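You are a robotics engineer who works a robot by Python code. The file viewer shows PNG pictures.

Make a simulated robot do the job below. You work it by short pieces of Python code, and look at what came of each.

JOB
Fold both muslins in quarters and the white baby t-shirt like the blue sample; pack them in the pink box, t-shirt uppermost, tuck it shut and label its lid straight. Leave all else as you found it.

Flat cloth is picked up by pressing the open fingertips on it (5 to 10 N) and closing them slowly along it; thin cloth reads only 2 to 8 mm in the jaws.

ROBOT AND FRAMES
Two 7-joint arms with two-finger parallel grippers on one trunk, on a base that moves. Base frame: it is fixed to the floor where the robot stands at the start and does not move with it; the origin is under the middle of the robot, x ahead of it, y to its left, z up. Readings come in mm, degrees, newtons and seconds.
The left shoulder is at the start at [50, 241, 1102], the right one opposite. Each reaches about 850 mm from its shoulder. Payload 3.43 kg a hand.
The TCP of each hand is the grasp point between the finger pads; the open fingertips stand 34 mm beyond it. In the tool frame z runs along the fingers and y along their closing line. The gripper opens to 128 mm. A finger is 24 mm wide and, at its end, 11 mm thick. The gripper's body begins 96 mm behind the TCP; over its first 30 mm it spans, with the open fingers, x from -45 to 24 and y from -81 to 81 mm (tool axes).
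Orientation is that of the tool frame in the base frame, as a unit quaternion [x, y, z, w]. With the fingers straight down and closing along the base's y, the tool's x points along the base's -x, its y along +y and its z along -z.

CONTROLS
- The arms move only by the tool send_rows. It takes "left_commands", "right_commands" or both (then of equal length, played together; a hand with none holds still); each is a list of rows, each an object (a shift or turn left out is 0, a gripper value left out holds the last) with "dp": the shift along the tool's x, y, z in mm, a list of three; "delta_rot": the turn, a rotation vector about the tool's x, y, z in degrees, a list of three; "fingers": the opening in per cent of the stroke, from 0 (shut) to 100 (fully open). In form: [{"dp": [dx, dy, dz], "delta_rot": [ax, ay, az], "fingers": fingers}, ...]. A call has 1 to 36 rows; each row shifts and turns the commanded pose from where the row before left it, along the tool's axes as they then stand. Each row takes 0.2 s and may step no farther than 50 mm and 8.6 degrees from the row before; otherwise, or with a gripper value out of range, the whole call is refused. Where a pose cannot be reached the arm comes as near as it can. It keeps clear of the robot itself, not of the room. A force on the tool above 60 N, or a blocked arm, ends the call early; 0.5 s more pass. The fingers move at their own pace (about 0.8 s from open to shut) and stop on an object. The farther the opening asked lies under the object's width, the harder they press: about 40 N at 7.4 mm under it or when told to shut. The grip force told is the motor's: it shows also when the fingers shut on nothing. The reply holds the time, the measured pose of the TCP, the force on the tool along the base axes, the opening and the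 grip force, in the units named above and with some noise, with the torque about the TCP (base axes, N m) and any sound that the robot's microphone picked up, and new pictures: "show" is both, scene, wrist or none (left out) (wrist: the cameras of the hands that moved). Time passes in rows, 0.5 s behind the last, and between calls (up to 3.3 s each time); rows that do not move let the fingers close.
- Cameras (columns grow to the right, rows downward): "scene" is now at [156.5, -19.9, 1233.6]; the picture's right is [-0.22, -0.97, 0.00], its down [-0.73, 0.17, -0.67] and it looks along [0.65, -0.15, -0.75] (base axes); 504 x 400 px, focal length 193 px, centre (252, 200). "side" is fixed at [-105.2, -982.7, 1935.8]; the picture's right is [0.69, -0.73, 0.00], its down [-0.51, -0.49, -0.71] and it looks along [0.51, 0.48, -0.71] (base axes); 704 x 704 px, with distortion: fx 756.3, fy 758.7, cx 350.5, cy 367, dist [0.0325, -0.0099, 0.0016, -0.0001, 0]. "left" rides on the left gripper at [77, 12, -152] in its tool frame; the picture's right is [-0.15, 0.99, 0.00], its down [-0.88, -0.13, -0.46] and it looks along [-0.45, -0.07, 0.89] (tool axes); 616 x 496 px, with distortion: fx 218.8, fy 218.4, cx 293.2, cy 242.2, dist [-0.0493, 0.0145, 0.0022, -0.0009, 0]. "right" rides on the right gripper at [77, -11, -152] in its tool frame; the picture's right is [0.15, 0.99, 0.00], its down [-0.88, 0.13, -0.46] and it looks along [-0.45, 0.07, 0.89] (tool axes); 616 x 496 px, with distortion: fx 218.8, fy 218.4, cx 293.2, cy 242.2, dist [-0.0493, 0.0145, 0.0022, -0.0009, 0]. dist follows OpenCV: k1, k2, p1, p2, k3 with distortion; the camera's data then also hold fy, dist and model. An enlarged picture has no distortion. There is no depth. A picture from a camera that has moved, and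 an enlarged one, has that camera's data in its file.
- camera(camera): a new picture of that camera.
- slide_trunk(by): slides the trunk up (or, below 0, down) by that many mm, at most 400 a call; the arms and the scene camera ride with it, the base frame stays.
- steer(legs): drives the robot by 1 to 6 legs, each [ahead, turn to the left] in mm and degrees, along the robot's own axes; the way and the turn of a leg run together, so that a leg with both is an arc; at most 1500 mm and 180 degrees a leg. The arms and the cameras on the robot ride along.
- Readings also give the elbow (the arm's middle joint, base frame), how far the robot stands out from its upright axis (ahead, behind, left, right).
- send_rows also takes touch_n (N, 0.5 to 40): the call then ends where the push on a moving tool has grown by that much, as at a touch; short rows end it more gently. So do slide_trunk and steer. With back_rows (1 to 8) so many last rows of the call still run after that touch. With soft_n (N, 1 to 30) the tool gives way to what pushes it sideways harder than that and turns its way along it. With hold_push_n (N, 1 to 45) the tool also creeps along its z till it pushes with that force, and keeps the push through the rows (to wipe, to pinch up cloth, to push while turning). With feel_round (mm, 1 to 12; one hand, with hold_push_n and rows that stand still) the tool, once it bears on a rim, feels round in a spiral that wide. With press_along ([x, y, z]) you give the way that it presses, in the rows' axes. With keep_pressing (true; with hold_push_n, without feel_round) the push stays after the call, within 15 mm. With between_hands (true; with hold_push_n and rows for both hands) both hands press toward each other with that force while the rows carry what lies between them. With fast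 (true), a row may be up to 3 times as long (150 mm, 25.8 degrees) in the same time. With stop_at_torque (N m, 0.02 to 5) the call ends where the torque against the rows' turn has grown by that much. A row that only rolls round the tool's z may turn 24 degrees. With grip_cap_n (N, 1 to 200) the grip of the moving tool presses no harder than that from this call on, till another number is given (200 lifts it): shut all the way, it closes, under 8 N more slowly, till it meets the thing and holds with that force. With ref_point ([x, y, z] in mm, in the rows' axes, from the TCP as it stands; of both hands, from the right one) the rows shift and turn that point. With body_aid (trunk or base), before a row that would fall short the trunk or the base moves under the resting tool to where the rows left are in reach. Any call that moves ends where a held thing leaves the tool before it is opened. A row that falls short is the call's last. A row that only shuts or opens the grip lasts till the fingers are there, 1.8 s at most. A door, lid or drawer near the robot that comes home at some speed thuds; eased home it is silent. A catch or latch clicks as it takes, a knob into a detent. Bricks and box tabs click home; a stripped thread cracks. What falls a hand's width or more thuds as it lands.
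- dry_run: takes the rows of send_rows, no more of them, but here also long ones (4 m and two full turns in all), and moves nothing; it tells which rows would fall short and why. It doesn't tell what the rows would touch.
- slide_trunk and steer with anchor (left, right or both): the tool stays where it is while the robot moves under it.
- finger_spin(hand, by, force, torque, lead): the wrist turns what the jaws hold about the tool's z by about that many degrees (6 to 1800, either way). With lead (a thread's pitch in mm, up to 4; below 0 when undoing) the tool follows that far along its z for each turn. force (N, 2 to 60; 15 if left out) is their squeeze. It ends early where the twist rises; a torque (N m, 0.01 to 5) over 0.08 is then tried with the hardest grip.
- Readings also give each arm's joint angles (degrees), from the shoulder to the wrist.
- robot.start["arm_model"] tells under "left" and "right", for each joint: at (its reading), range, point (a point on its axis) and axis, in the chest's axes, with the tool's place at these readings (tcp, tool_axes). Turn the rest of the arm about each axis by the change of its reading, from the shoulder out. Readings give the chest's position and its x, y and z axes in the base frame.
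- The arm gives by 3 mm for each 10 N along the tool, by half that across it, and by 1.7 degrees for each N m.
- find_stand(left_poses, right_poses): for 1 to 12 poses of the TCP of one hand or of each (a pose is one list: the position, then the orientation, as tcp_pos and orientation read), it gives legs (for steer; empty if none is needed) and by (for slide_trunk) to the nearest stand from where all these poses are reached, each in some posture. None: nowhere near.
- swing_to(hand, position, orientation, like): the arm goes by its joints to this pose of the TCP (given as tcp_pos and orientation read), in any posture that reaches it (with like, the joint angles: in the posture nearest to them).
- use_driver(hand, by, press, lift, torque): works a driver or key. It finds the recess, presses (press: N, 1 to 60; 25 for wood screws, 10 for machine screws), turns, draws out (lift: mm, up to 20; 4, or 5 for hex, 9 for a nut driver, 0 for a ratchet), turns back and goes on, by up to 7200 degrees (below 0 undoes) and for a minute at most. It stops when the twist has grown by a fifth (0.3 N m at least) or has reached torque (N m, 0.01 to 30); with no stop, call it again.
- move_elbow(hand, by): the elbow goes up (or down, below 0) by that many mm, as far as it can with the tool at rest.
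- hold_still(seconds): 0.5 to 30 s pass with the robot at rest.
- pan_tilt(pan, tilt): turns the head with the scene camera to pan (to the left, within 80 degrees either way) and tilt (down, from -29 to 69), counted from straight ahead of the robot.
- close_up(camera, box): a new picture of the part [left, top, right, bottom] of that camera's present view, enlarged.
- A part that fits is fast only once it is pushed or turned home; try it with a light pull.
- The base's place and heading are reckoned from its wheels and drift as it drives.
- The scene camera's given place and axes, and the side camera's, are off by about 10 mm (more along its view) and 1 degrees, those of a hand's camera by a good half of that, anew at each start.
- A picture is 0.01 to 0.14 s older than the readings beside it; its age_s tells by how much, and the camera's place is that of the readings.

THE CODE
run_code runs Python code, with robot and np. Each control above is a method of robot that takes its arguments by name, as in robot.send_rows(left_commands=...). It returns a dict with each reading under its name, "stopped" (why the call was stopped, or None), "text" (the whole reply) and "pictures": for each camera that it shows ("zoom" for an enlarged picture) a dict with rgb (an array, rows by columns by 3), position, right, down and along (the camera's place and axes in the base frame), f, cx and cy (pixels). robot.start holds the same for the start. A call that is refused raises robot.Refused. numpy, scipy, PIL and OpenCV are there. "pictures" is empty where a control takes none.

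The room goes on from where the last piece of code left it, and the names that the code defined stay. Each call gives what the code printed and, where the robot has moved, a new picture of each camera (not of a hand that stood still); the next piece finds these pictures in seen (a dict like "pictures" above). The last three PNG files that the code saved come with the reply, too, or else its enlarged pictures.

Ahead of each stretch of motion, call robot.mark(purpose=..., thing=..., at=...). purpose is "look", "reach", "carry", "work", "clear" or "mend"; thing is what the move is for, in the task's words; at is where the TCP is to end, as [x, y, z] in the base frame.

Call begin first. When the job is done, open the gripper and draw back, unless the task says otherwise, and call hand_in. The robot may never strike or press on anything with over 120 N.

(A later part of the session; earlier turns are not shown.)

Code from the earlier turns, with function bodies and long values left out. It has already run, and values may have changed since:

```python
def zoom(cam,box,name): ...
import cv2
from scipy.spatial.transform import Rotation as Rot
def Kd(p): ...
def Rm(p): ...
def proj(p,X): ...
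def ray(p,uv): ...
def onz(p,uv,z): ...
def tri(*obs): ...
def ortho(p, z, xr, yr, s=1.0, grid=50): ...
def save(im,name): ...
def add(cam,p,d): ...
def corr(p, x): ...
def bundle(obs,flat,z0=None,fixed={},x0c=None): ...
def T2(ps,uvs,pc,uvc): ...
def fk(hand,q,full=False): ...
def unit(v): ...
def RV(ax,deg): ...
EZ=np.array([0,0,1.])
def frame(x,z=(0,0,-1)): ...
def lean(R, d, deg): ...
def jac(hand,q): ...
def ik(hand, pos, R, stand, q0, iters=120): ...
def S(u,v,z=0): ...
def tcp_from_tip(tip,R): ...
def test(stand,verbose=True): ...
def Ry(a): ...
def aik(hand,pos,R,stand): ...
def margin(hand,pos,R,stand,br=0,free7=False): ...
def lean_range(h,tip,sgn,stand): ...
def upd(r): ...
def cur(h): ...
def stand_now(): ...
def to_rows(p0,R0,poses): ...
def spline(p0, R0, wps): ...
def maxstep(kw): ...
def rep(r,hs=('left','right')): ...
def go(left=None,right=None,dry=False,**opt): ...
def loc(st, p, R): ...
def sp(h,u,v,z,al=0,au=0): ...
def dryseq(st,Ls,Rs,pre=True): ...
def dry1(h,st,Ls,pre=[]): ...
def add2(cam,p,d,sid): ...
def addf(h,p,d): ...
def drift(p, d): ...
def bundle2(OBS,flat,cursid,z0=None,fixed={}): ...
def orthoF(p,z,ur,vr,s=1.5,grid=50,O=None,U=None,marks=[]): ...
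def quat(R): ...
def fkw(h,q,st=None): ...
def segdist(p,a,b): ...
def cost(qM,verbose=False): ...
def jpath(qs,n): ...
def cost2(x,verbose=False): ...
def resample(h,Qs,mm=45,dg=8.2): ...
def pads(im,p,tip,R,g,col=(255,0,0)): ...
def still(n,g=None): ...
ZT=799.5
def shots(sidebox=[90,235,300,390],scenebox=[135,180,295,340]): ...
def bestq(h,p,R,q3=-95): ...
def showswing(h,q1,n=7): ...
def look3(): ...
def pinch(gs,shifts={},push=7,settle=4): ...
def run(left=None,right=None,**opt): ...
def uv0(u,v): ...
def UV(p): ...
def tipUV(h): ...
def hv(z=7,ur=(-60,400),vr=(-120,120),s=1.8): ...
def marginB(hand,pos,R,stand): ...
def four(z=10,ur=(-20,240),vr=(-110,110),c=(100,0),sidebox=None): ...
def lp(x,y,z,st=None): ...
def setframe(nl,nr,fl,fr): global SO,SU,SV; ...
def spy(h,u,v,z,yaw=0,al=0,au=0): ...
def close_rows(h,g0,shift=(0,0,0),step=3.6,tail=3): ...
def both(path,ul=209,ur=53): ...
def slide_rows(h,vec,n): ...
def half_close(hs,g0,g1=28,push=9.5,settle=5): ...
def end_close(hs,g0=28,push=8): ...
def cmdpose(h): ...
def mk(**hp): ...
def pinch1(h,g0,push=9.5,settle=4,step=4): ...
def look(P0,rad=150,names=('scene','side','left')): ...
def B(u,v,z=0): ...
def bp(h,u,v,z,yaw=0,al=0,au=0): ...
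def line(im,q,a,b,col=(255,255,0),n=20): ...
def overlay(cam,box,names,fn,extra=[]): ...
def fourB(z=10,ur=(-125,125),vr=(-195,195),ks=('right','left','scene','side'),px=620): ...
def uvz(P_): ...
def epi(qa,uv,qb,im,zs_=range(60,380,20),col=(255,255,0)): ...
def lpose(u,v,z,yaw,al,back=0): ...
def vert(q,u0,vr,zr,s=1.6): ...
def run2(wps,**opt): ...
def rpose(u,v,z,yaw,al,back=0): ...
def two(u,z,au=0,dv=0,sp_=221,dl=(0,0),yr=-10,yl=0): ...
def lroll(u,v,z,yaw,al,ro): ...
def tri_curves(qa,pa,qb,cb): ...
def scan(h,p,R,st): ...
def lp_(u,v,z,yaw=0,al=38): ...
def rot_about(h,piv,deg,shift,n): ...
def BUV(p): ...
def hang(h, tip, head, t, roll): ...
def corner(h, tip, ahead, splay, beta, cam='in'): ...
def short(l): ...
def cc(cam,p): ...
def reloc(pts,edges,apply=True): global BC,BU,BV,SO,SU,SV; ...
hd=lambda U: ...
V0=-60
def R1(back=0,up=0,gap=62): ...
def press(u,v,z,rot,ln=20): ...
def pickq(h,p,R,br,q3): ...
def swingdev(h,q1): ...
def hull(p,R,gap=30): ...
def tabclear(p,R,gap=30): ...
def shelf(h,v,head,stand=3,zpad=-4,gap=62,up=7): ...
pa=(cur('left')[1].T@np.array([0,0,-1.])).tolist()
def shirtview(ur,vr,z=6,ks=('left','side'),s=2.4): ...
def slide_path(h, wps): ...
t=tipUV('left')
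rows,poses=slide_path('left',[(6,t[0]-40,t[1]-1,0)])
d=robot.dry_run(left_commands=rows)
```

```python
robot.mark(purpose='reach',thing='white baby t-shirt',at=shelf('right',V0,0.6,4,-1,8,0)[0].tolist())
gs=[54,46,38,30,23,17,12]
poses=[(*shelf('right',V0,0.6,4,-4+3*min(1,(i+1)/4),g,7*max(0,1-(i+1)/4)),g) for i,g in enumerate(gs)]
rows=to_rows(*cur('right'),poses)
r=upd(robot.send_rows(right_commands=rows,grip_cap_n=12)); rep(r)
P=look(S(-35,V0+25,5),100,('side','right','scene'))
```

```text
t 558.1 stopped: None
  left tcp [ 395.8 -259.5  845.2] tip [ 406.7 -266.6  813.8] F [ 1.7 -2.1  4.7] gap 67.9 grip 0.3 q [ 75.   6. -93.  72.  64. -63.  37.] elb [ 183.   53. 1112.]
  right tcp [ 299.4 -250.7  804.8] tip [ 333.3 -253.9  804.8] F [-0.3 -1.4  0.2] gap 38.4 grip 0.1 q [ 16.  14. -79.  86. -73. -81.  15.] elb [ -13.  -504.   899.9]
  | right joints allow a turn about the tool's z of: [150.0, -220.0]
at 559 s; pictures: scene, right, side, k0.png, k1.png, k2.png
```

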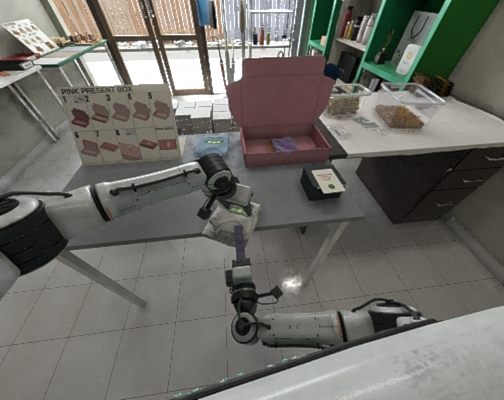

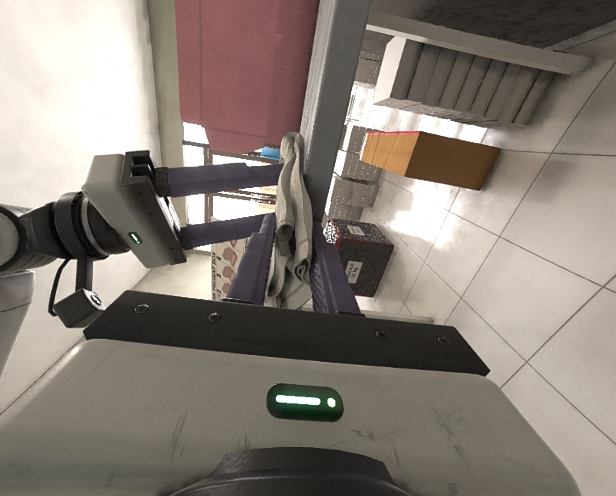

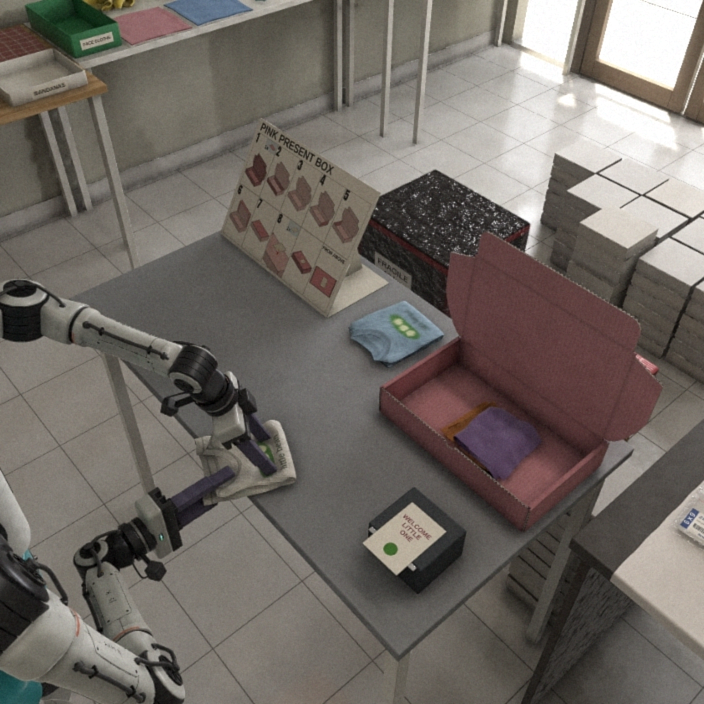

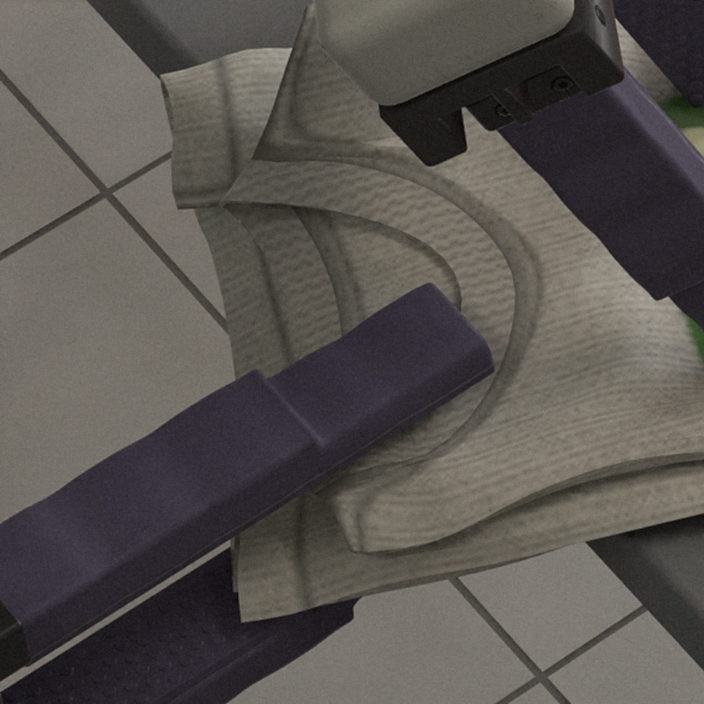

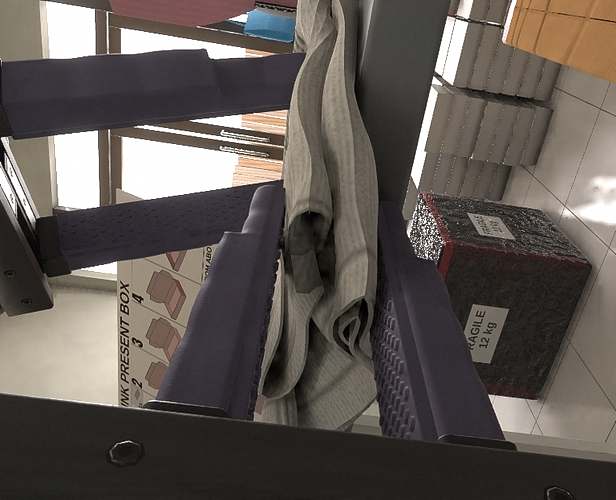

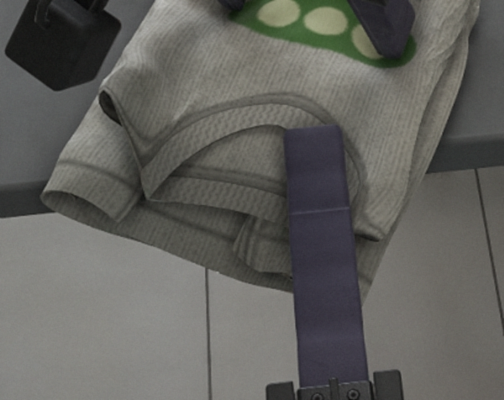

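```python
r=upd(robot.send_rows(right_commands=still(2,0))); rep(r,['right'])
P=look(S(-35,V0+25,5),100,('side','right','scene'))
```

```text
t 560.6 stopped: None
  right tcp [ 299.6 -250.6  804.1] tip [ 333.5 -253.7  804.2] F [ 0.1 -1.4  0.9] gap 7.6 grip 20.4 q [ 16.  14. -79.  85. -73. -81.  15.] elb [ -13.  -502.9  899. ]
  | right joints allow a turn about the tool's z of: [150.0, -220.0]
at 562 s; pictures: scene, right, side, k0.png, k1.png, k2.png
```

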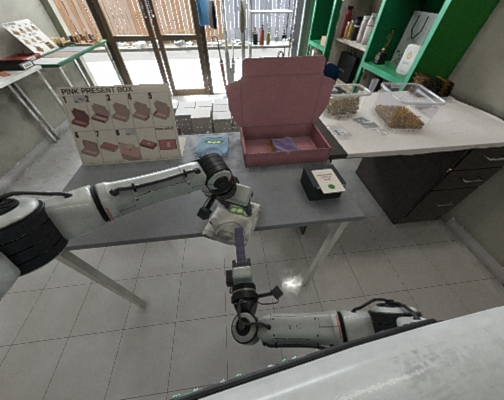

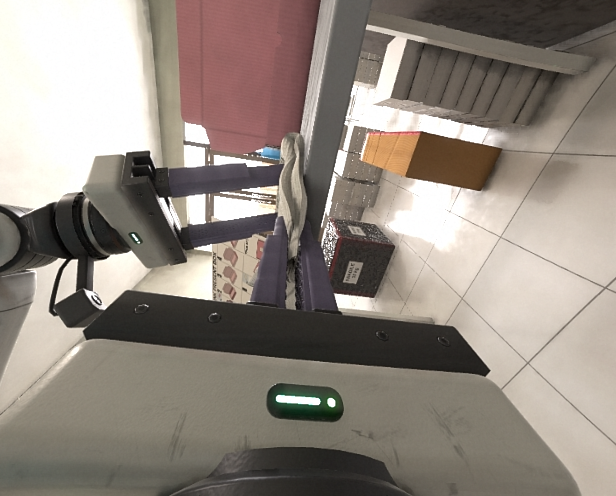

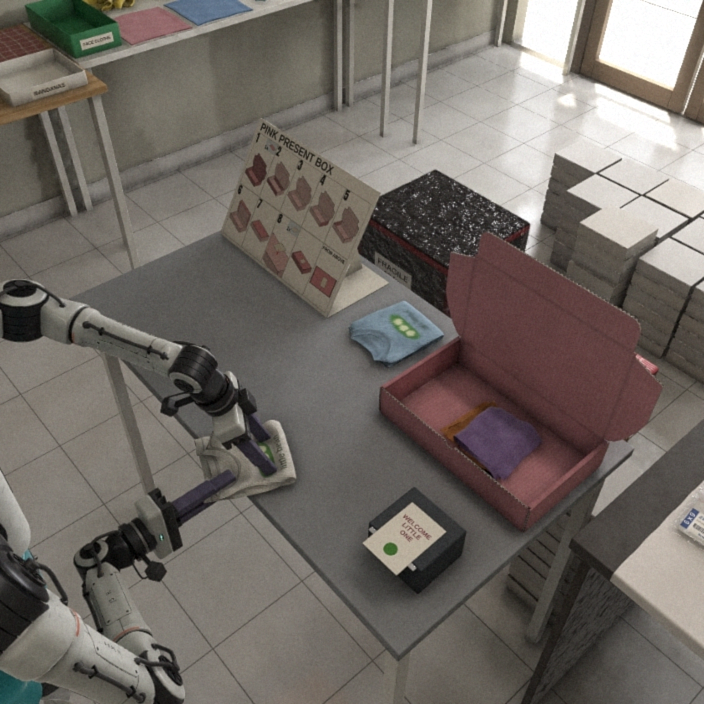

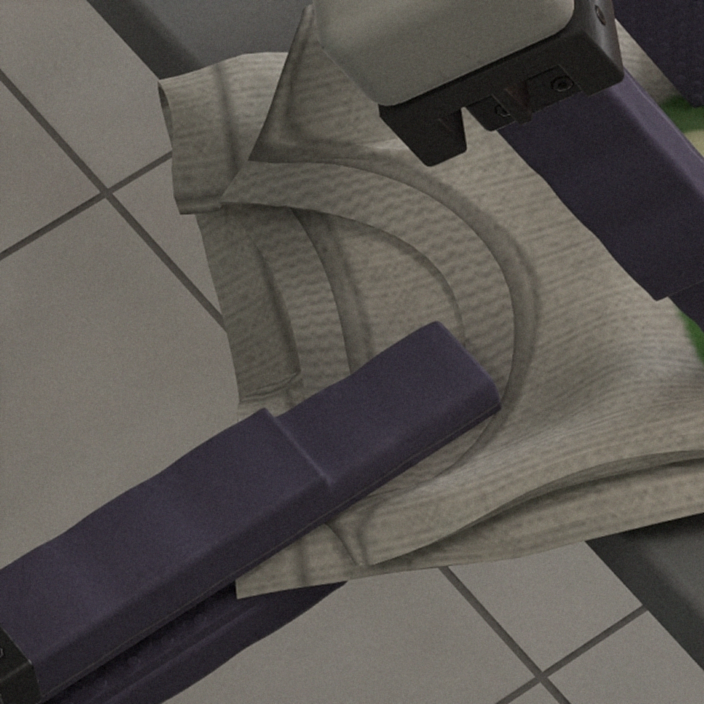

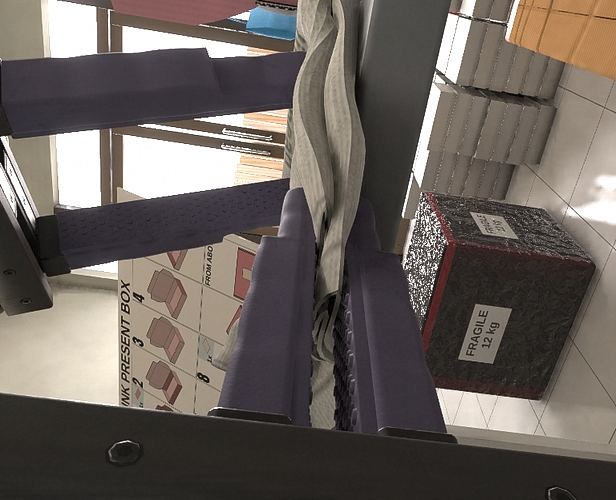

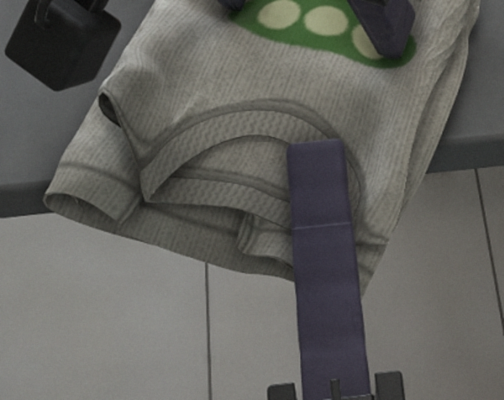

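```python
P=shirtview((-120,140),(-150,110),z=3,ks=('scene','side'))
def slerpR(R0,R1,t): return R0@Rot.from_rotvec(t*Rot.from_matrix(R0.T@R1).as_rotvec()).as_matrix()
pl,Rl=cur('left'); pS,RS=shelf('left',60,-27.4,4,-6,70)
print(np.degrees(Rot.from_matrix(Rl.T@RS).magnitude()))
def tp(u,v,z,R): return S(u,v,z)-34*R[:,2],R
WL=[(3,*tp(53,-60,62,Rl),68),(6,*tp(35,40,125,slerpR(Rl,RS,.28)),68),(7,*tp(-35,105,100,slerpR(Rl,RS,.65)),70),(7,*tp(-72,88,28,RS),70),(4,*shelf('left',66,-27.4,14,-18,70),70)]
go(left=WL,dry=True)
print([round(tabclear(q[0],q[1],70)) for q in spline(pl,Rl,WL)])
```

```text
111.5954306046654
{'left_commands': (np.float64(23.9), np.float64(5.9), 27)}
every row is in reach
[27, 44, 57, 67, 77, 87, 94, 99, 99, 96, 92, 85, 78, 70, 63, 55, 46, 38, 41, 44, 45, 45, 43, 40, 34, 25, 14]
at 562 s; pictures: scene, side, k2.png, o1.png
```

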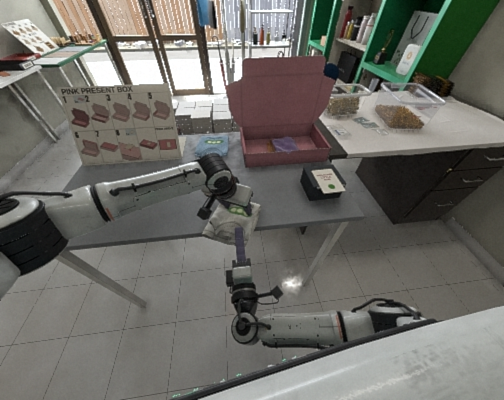

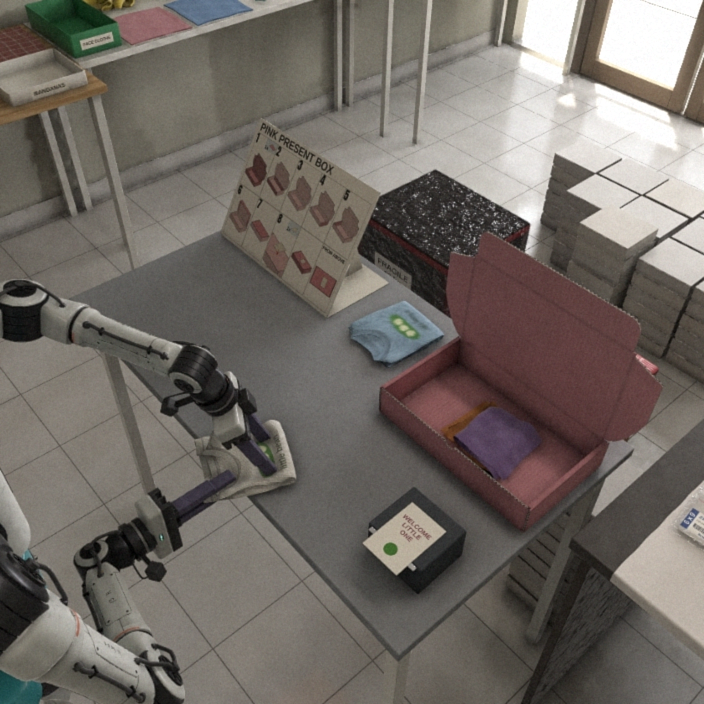

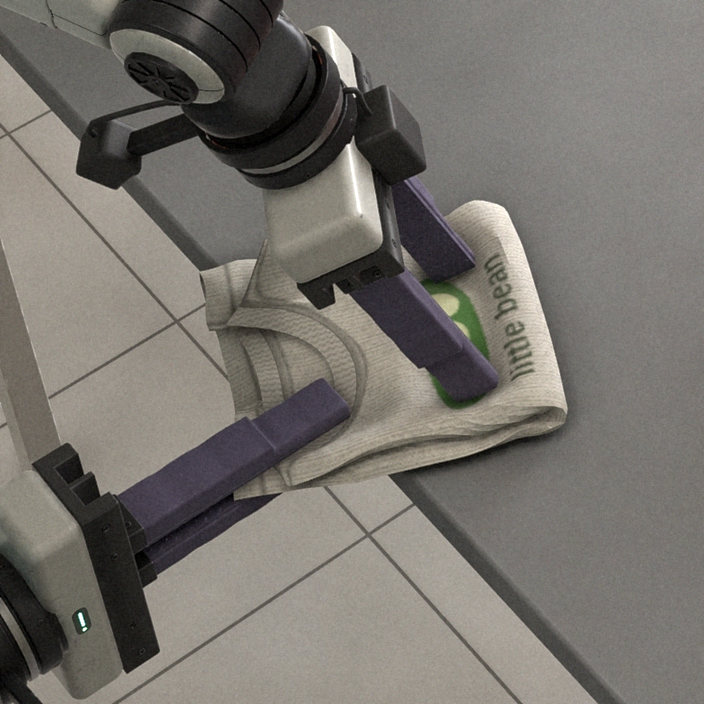

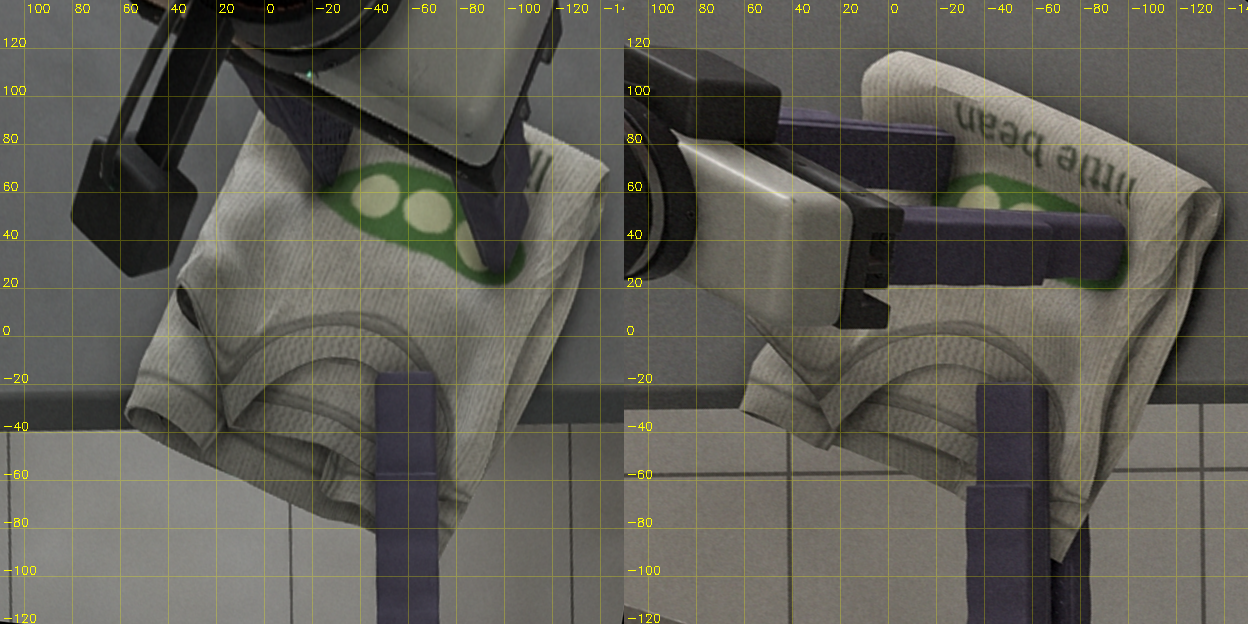

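```python
robot.mark(purpose='reach',thing='white baby t-shirt',at=WL[-1][1].tolist())
r=run(left=WL)
P=look(S(-30,40,5),90,('side','left','scene'))
```

```text
t 567.6 stopped: None
  left tcp [ 297.3 -105.5  810.5] tip [ 325.5 -124.1  814.6] F [ 2.6 -2.  -3.6] gap 70.6 grip 0.1 q [  49.   37. -121.   89.  -85.  -70.   57.] elb [  67.  211. 1014.]
  | left joints allow a turn about the tool's z of: [230.0, -110.0]
at 568 s; pictures: scene, left, side, k0.png, k1.png, k2.png
```

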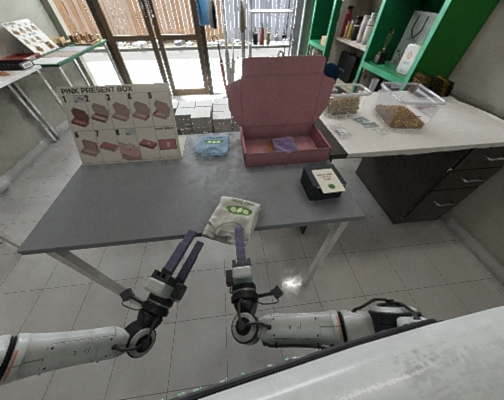

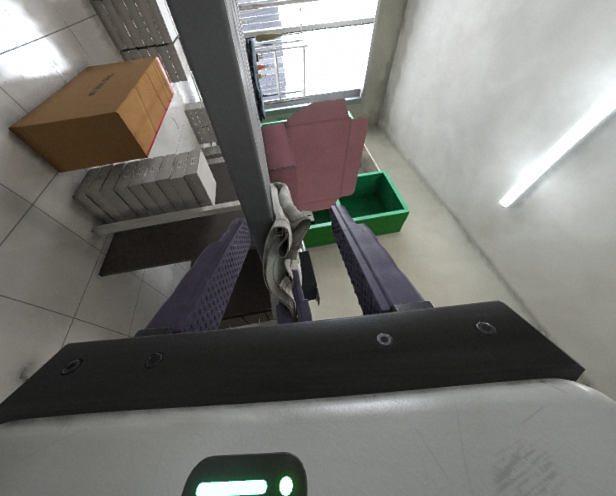

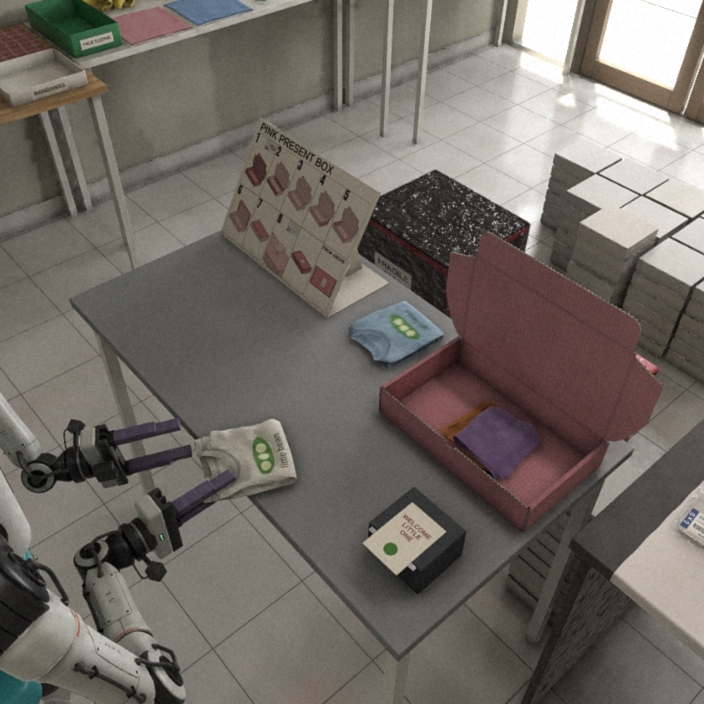

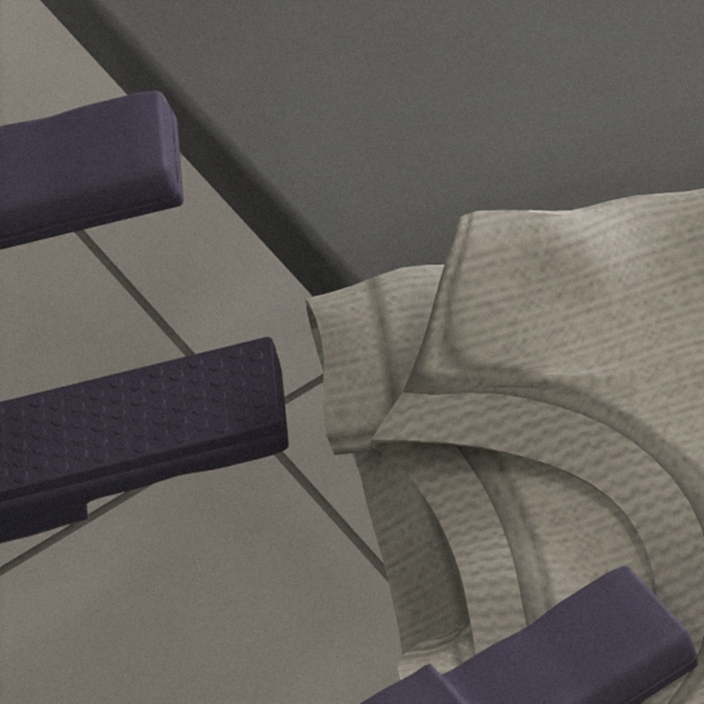

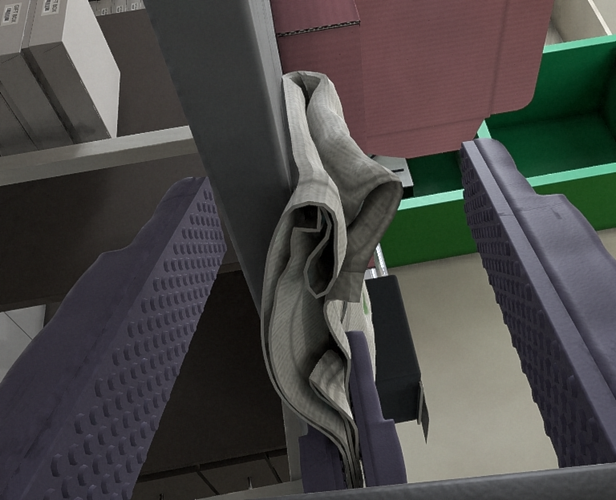

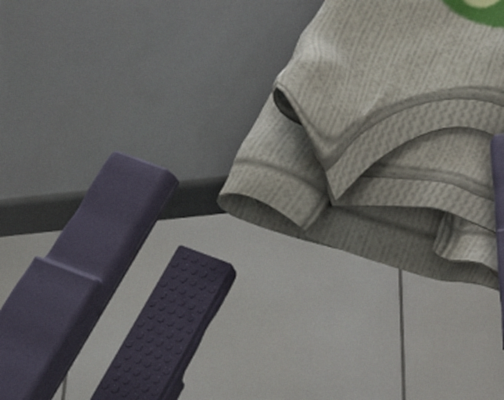

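```python
pr,Rr_=cur('right'); t=tipUV('right'); print(t)
def rturn(f): 
    Q=RV(EZ,24*f)@Rr_; return tp(t[0]+(-38-t[0])*f,t[1]+(-8-t[1])*f,t[2]+1.5*f,Q)
Ls=[(3,*shelf('left',58,-27.4,3.5,-10,70),70),(3,*shelf('left',58,-27.4,3.5,-8,70),70),(6,*shelf('left',58,-27.4,3.5,-6,70),70)]
Rs=[(2,pr,Rr_,0),(4,*rturn(.36),0),(6,*rturn(1),0)]
robot.mark(purpose='reach',thing='white baby t-shirt',at=Ls[-1][1].tolist())
r=run(left=Ls,right=Rs)
P=look(S(-45,45,5),100,('side','left','scene'))
```

```text
[-23.2 -59.6   4.8]
t 570.5 stopped: None
  left tcp [ 308.5 -116.   823.1] tip [ 336.7 -134.6  826.9] F [ 0.5 -0.6 -5.3] gap 71.1 grip 1.1 q [  51.   37. -120.   91.  -83.  -68.   55.] elb [  72.  211. 1019.]
  right tcp [ 292.3 -211.6  805.8] tip [ 324.5 -200.7  805.8] F [ 1.3 -0.7 -0.8] gap 7.6 grip 20.8 q [ 22.  25. -86.  93. -76. -62.  22.] elb [   8. -558.  922.]
  | left joints allow a turn about the tool's z of: [230.0, -110.0]
  | right joints allow a turn about the tool's z of: [150.0, -200.0]
at 571 s; pictures: scene, right, left, side, k0.png, k1.png, k2.png
```

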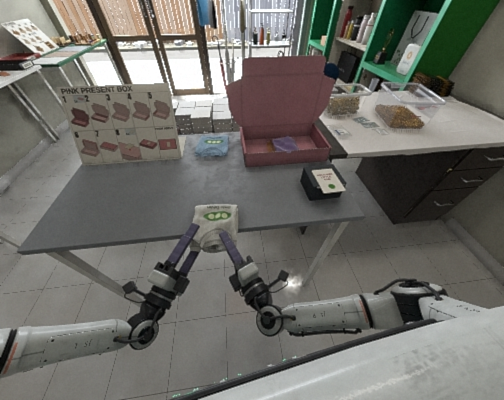

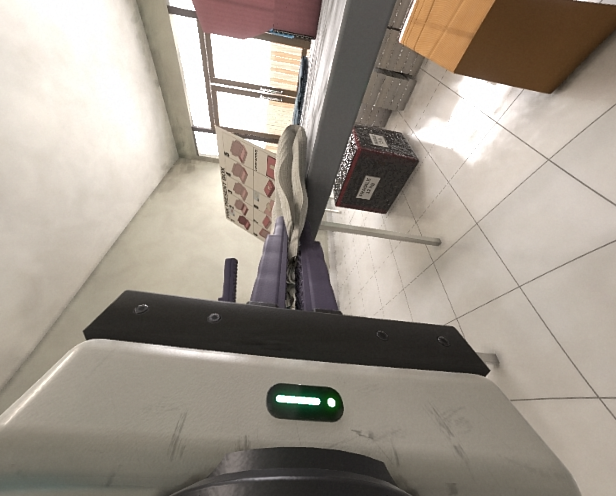

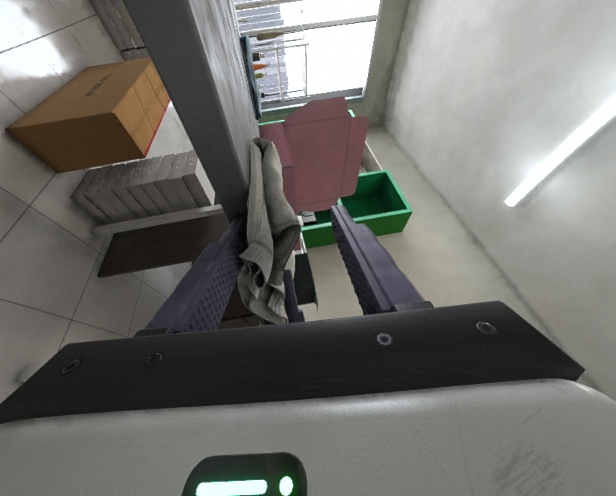

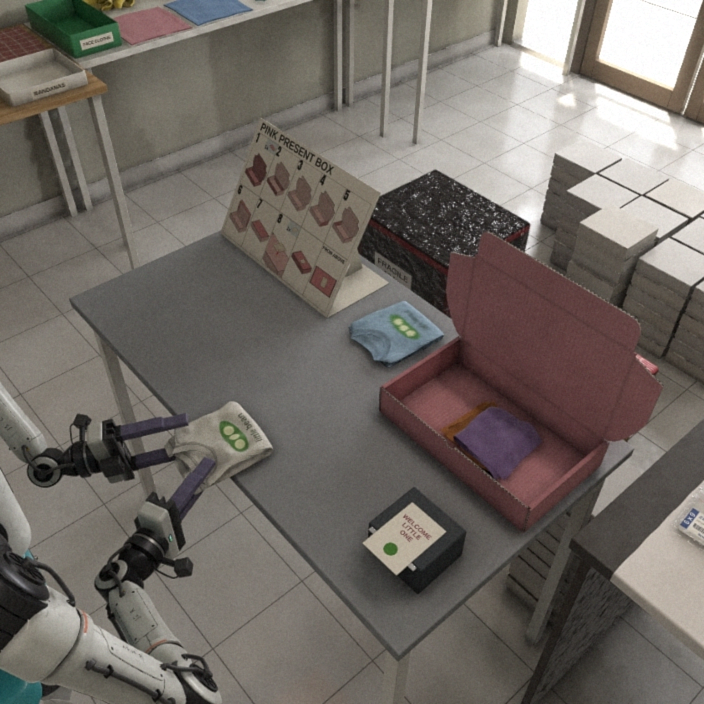

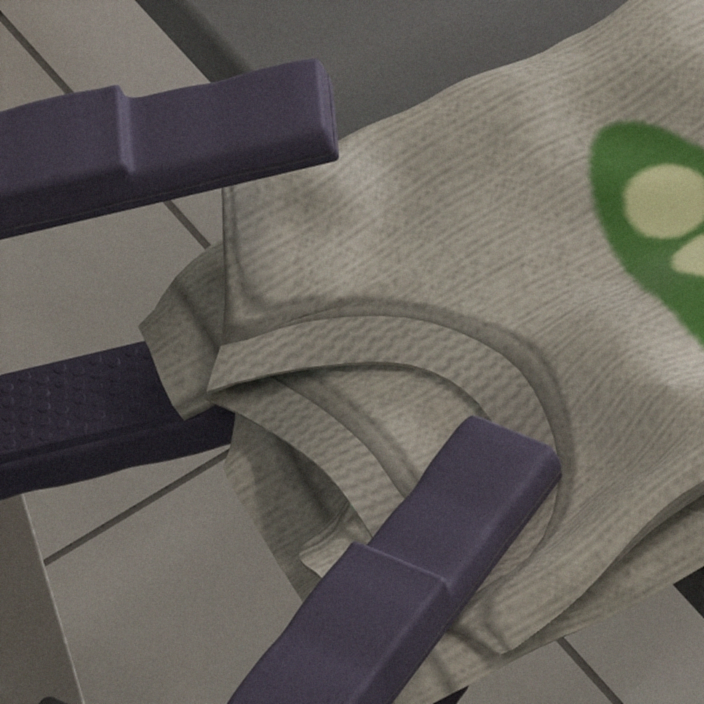

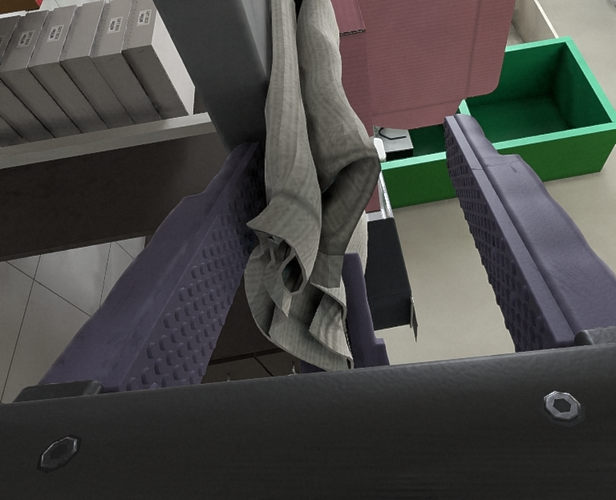

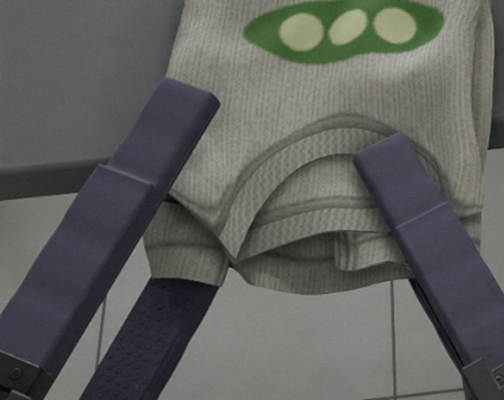

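```python
P=shirtview((-130,110),(-90,140),z=2,ks=('scene','side'),s=2.6)
ims=[orthoF(cc(k,P[k]),ZT+28,(-130,110),(-90,140),2.6,grid=20) for k in P]; save(np.hstack(ims),'k1.png')
print(tipUV('left'),tipUV('right'))
```

```text
[-32.2  59.2  27.4] [-37.6  -7.8   6.3]
at 571 s; pictures: k2.png, o1.png, k1.png
```

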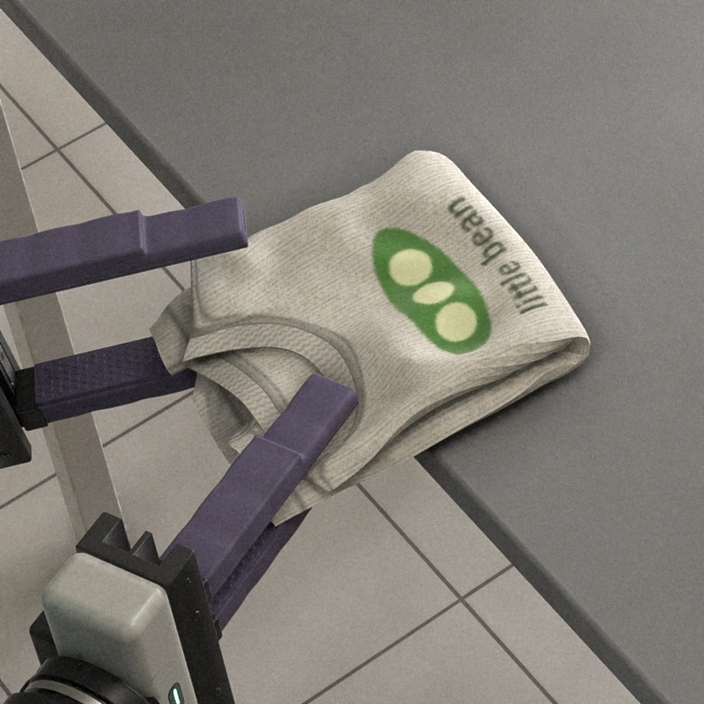

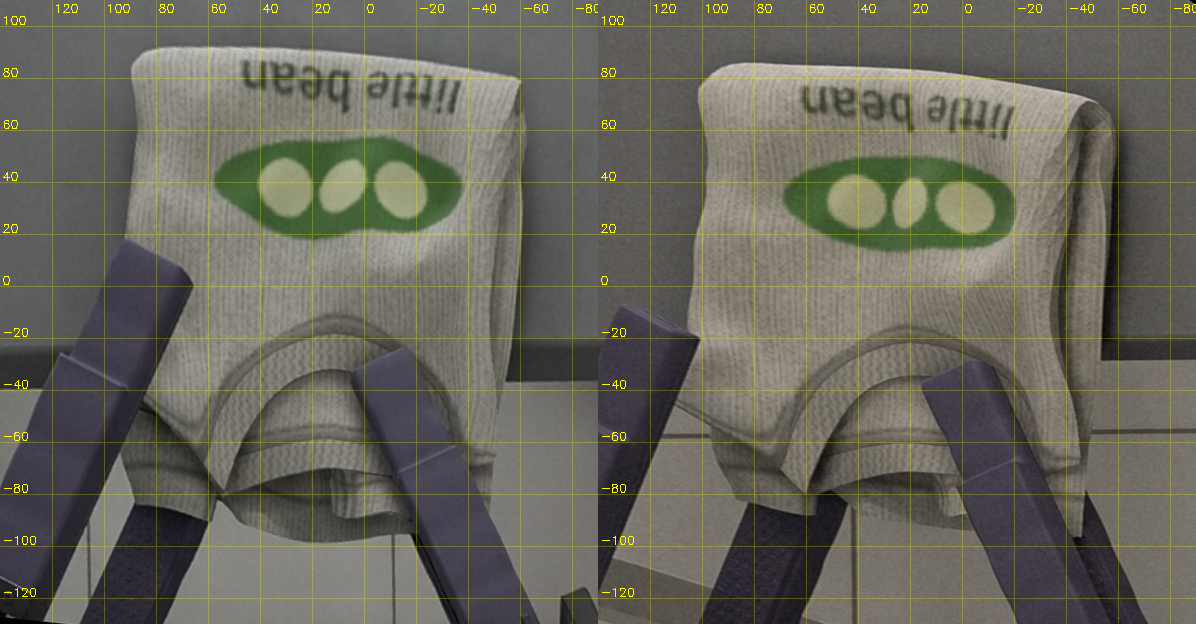

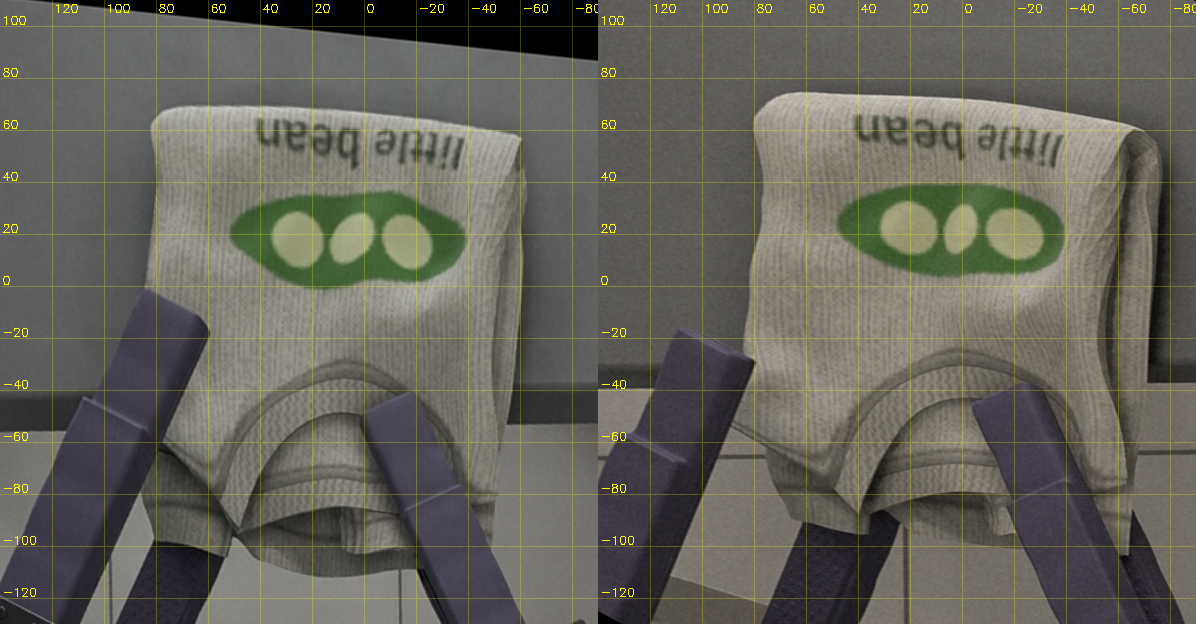

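```python
gs=[70,62,52,42,32,23,16]
poses=[]
for i,g in enumerate(gs):
    f=min(1,(i+1)/4); poses.append((*shelf('left',58+6*f,-27.4,3.5+4*f,-6+8*f,g,7*(1-f)),g))
robot.mark(purpose='reach',thing='white baby t-shirt',at=poses[-1][0].tolist())
r=upd(robot.send_rows(left_commands=to_rows(*cur('left'),poses))); rep(r,['left'])
r=upd(robot.send_rows(left_commands=[{'dp':(cur('left')[1].T@np.array([0,0,-2.5])).tolist(),'delta_rot':[0,0,0],'fingers':0}]+still(2,0),grip_cap_n=12)); rep(r)
print(tipUV('left'),tipUV('right'))
P=look(S(-45,25,5),105,('side','left','scene'))
```

```text
t 572.5 stopped: None
  left tcp [ 308.6 -111.1  810.1] tip [ 337.1 -129.6  810.2] F [ 2.9 -1.8 -3.1] gap 14.5 grip 0.7 q [  53.   38. -121.   94.  -78.  -63.   52.] elb [  73.  219. 1029.]
  | left joints allow a turn about the tool's z of: [230.0, -120.0]
t 573.3 stopped: None
  left tcp [ 308.5 -111.   807.9] tip [ 337.  -129.5  808. ] F [ 2.4 -1.5 -3.2] gap 7.1 grip 21.7 q [  52.   38. -121.   94.  -78.  -63.   52.] elb [  73.  218. 1028.]
  right tcp [ 292.5 -211.7  805.9] tip [ 324.7 -200.8  805.9] F [ 1.1 -0.6 -1. ] gap 7.6 grip 20.5 q [ 22.  25. -86.  92. -76. -62.  22.] elb [   8. -558.  922.]
  | left joints allow a turn about the tool's z of: [230.0, -120.0]
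[-32.4  64.3   8.5] [-37.4  -7.8   6.4]
at 573 s; pictures: scene, left, side, k0.png, k1.png, k2.png
```

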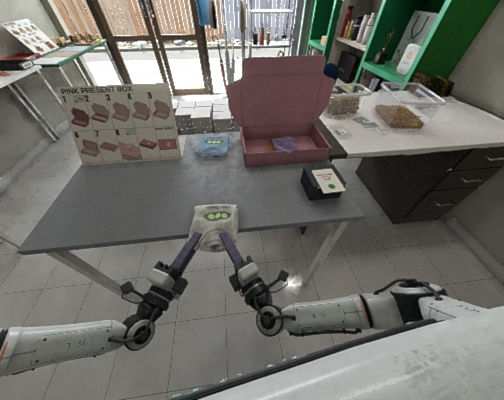

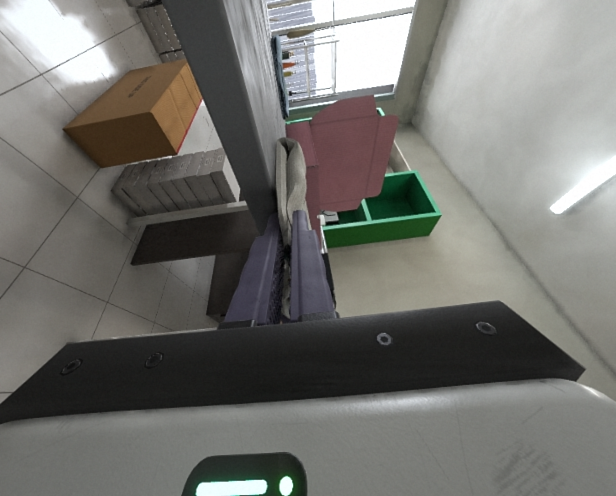

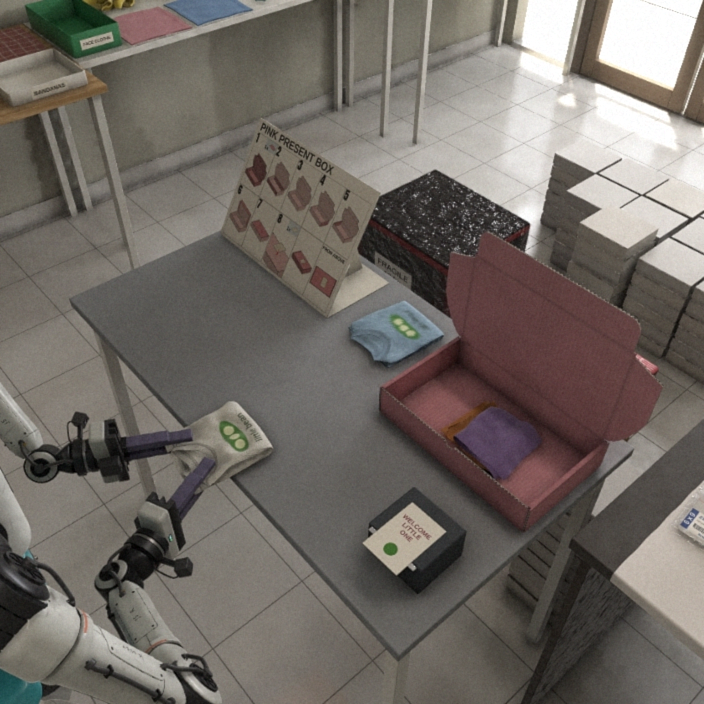

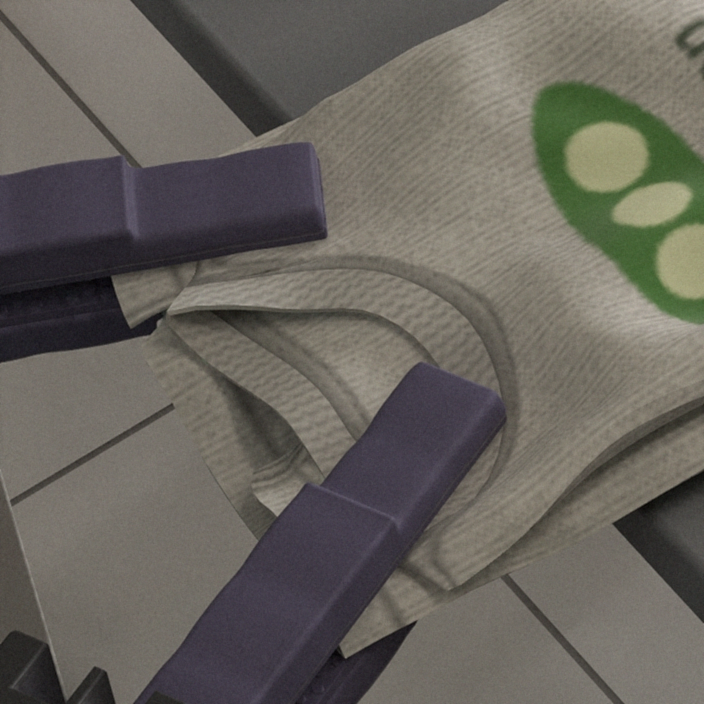

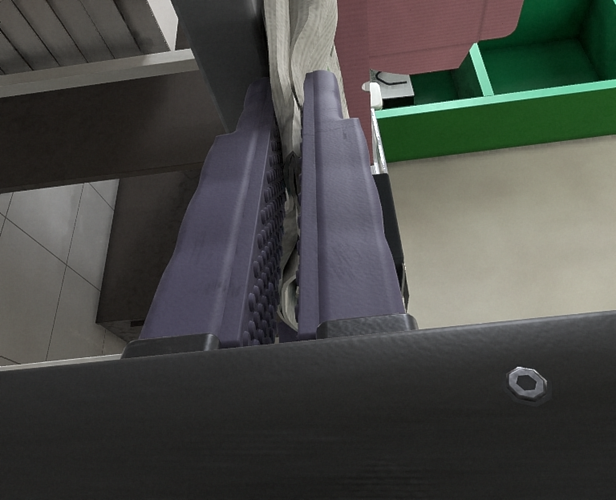

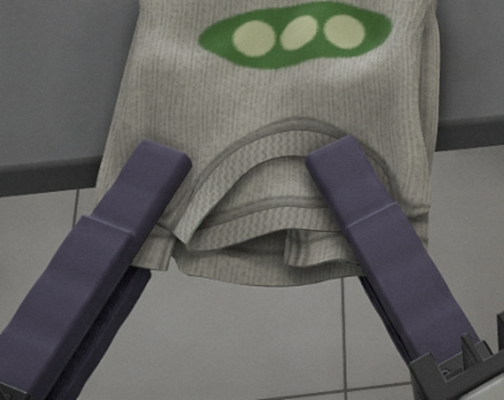

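```python
p=robot.camera(camera='side')['pictures']['side']; q=cc('side',p)
def inbase(Xw,st): return RV(EZ,-st[2])@(np.array(Xw)-[st[0],st[1],0])
stB=(129,-189.5,4.2)
print('wheel seen at box stand',inbase(onz(q,(105,655),75),stB).round(), inbase(onz(q,(100,688),0),stB).round())
for zz in (250,350,450): print('knee',zz,inbase(onz(q,(262,640),zz),stB).round(),inbase(onz(q,(235,700),zz),stB).round())
print('leg',onz(q,(402,700),700).round(),onz(q,(402,660),770).round())
ps=robot.camera(camera='scene')['pictures']['scene']; qs=cc('scene',ps)
print('wall foot',[onz(qs,uv,0).round().tolist() for uv in ((455,218),(480,243),(503,268))])
print('leg foot',onz(qs,(304,290),0).round())
print('counter',[onz(q,uv,z_).round().tolist() for uv in ((612,573),(700,640),(575,540)) for z_ in (850,900)])
print('counter scene',[onz(qs,uv,z_).round().tolist() for uv in ((347,153),(500,143),(332,156)) for z_ in (850,900)])
z=zoom('scene',[60,80,185,170],'k0.png'); save(cv2.resize(z['rgb'],None,fx=2,fy=2),'k0.png')
z=zoom('side',[430,215,680,465],'k1.png')
z=zoom('scene',[220,50,345,170],'k2.png'); save(cv2.resize(z['rgb'],None,fx=2,fy=2),'k2.png')
```

```text
wheel seen at box stand [-52. 221.  75.] [-101.  202.    0.]
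knee 250 [ 174. -120.  250.] [  41. -168.  250.]
knee 350 [ 145. -158.  350.] [  21. -204.  350.]
knee 450 [ 116. -197.  450.] [  -0. -240.  450.]
leg [ 284. -711.  700.] [ 306. -687.  770.]
wall foot [[584.0, -2124.0, 0.0], [345.0, -2100.0, 0.0], [151.0, -2067.0, 0.0]]
leg foot [ 306. -639.    0.]
counter [[612.0, -852.0, 850.0], [578.0, -858.0, 900.0], [606.0, -1000.0, 850.0], [572.0, -999.0, 900.0], [623.0, -779.0, 850.0], [589.0, -788.0, 900.0]]
counter scene [[584.0, -764.0, 850.0], [522.0, -708.0, 900.0], [511.0, -1484.0, 850.0], [456.0, -1353.0, 900.0], [577.0, -691.0, 850.0], [516.0, -642.0, 900.0]]
at 573 s; pictures: k0.png, k1.png, k2.png
```

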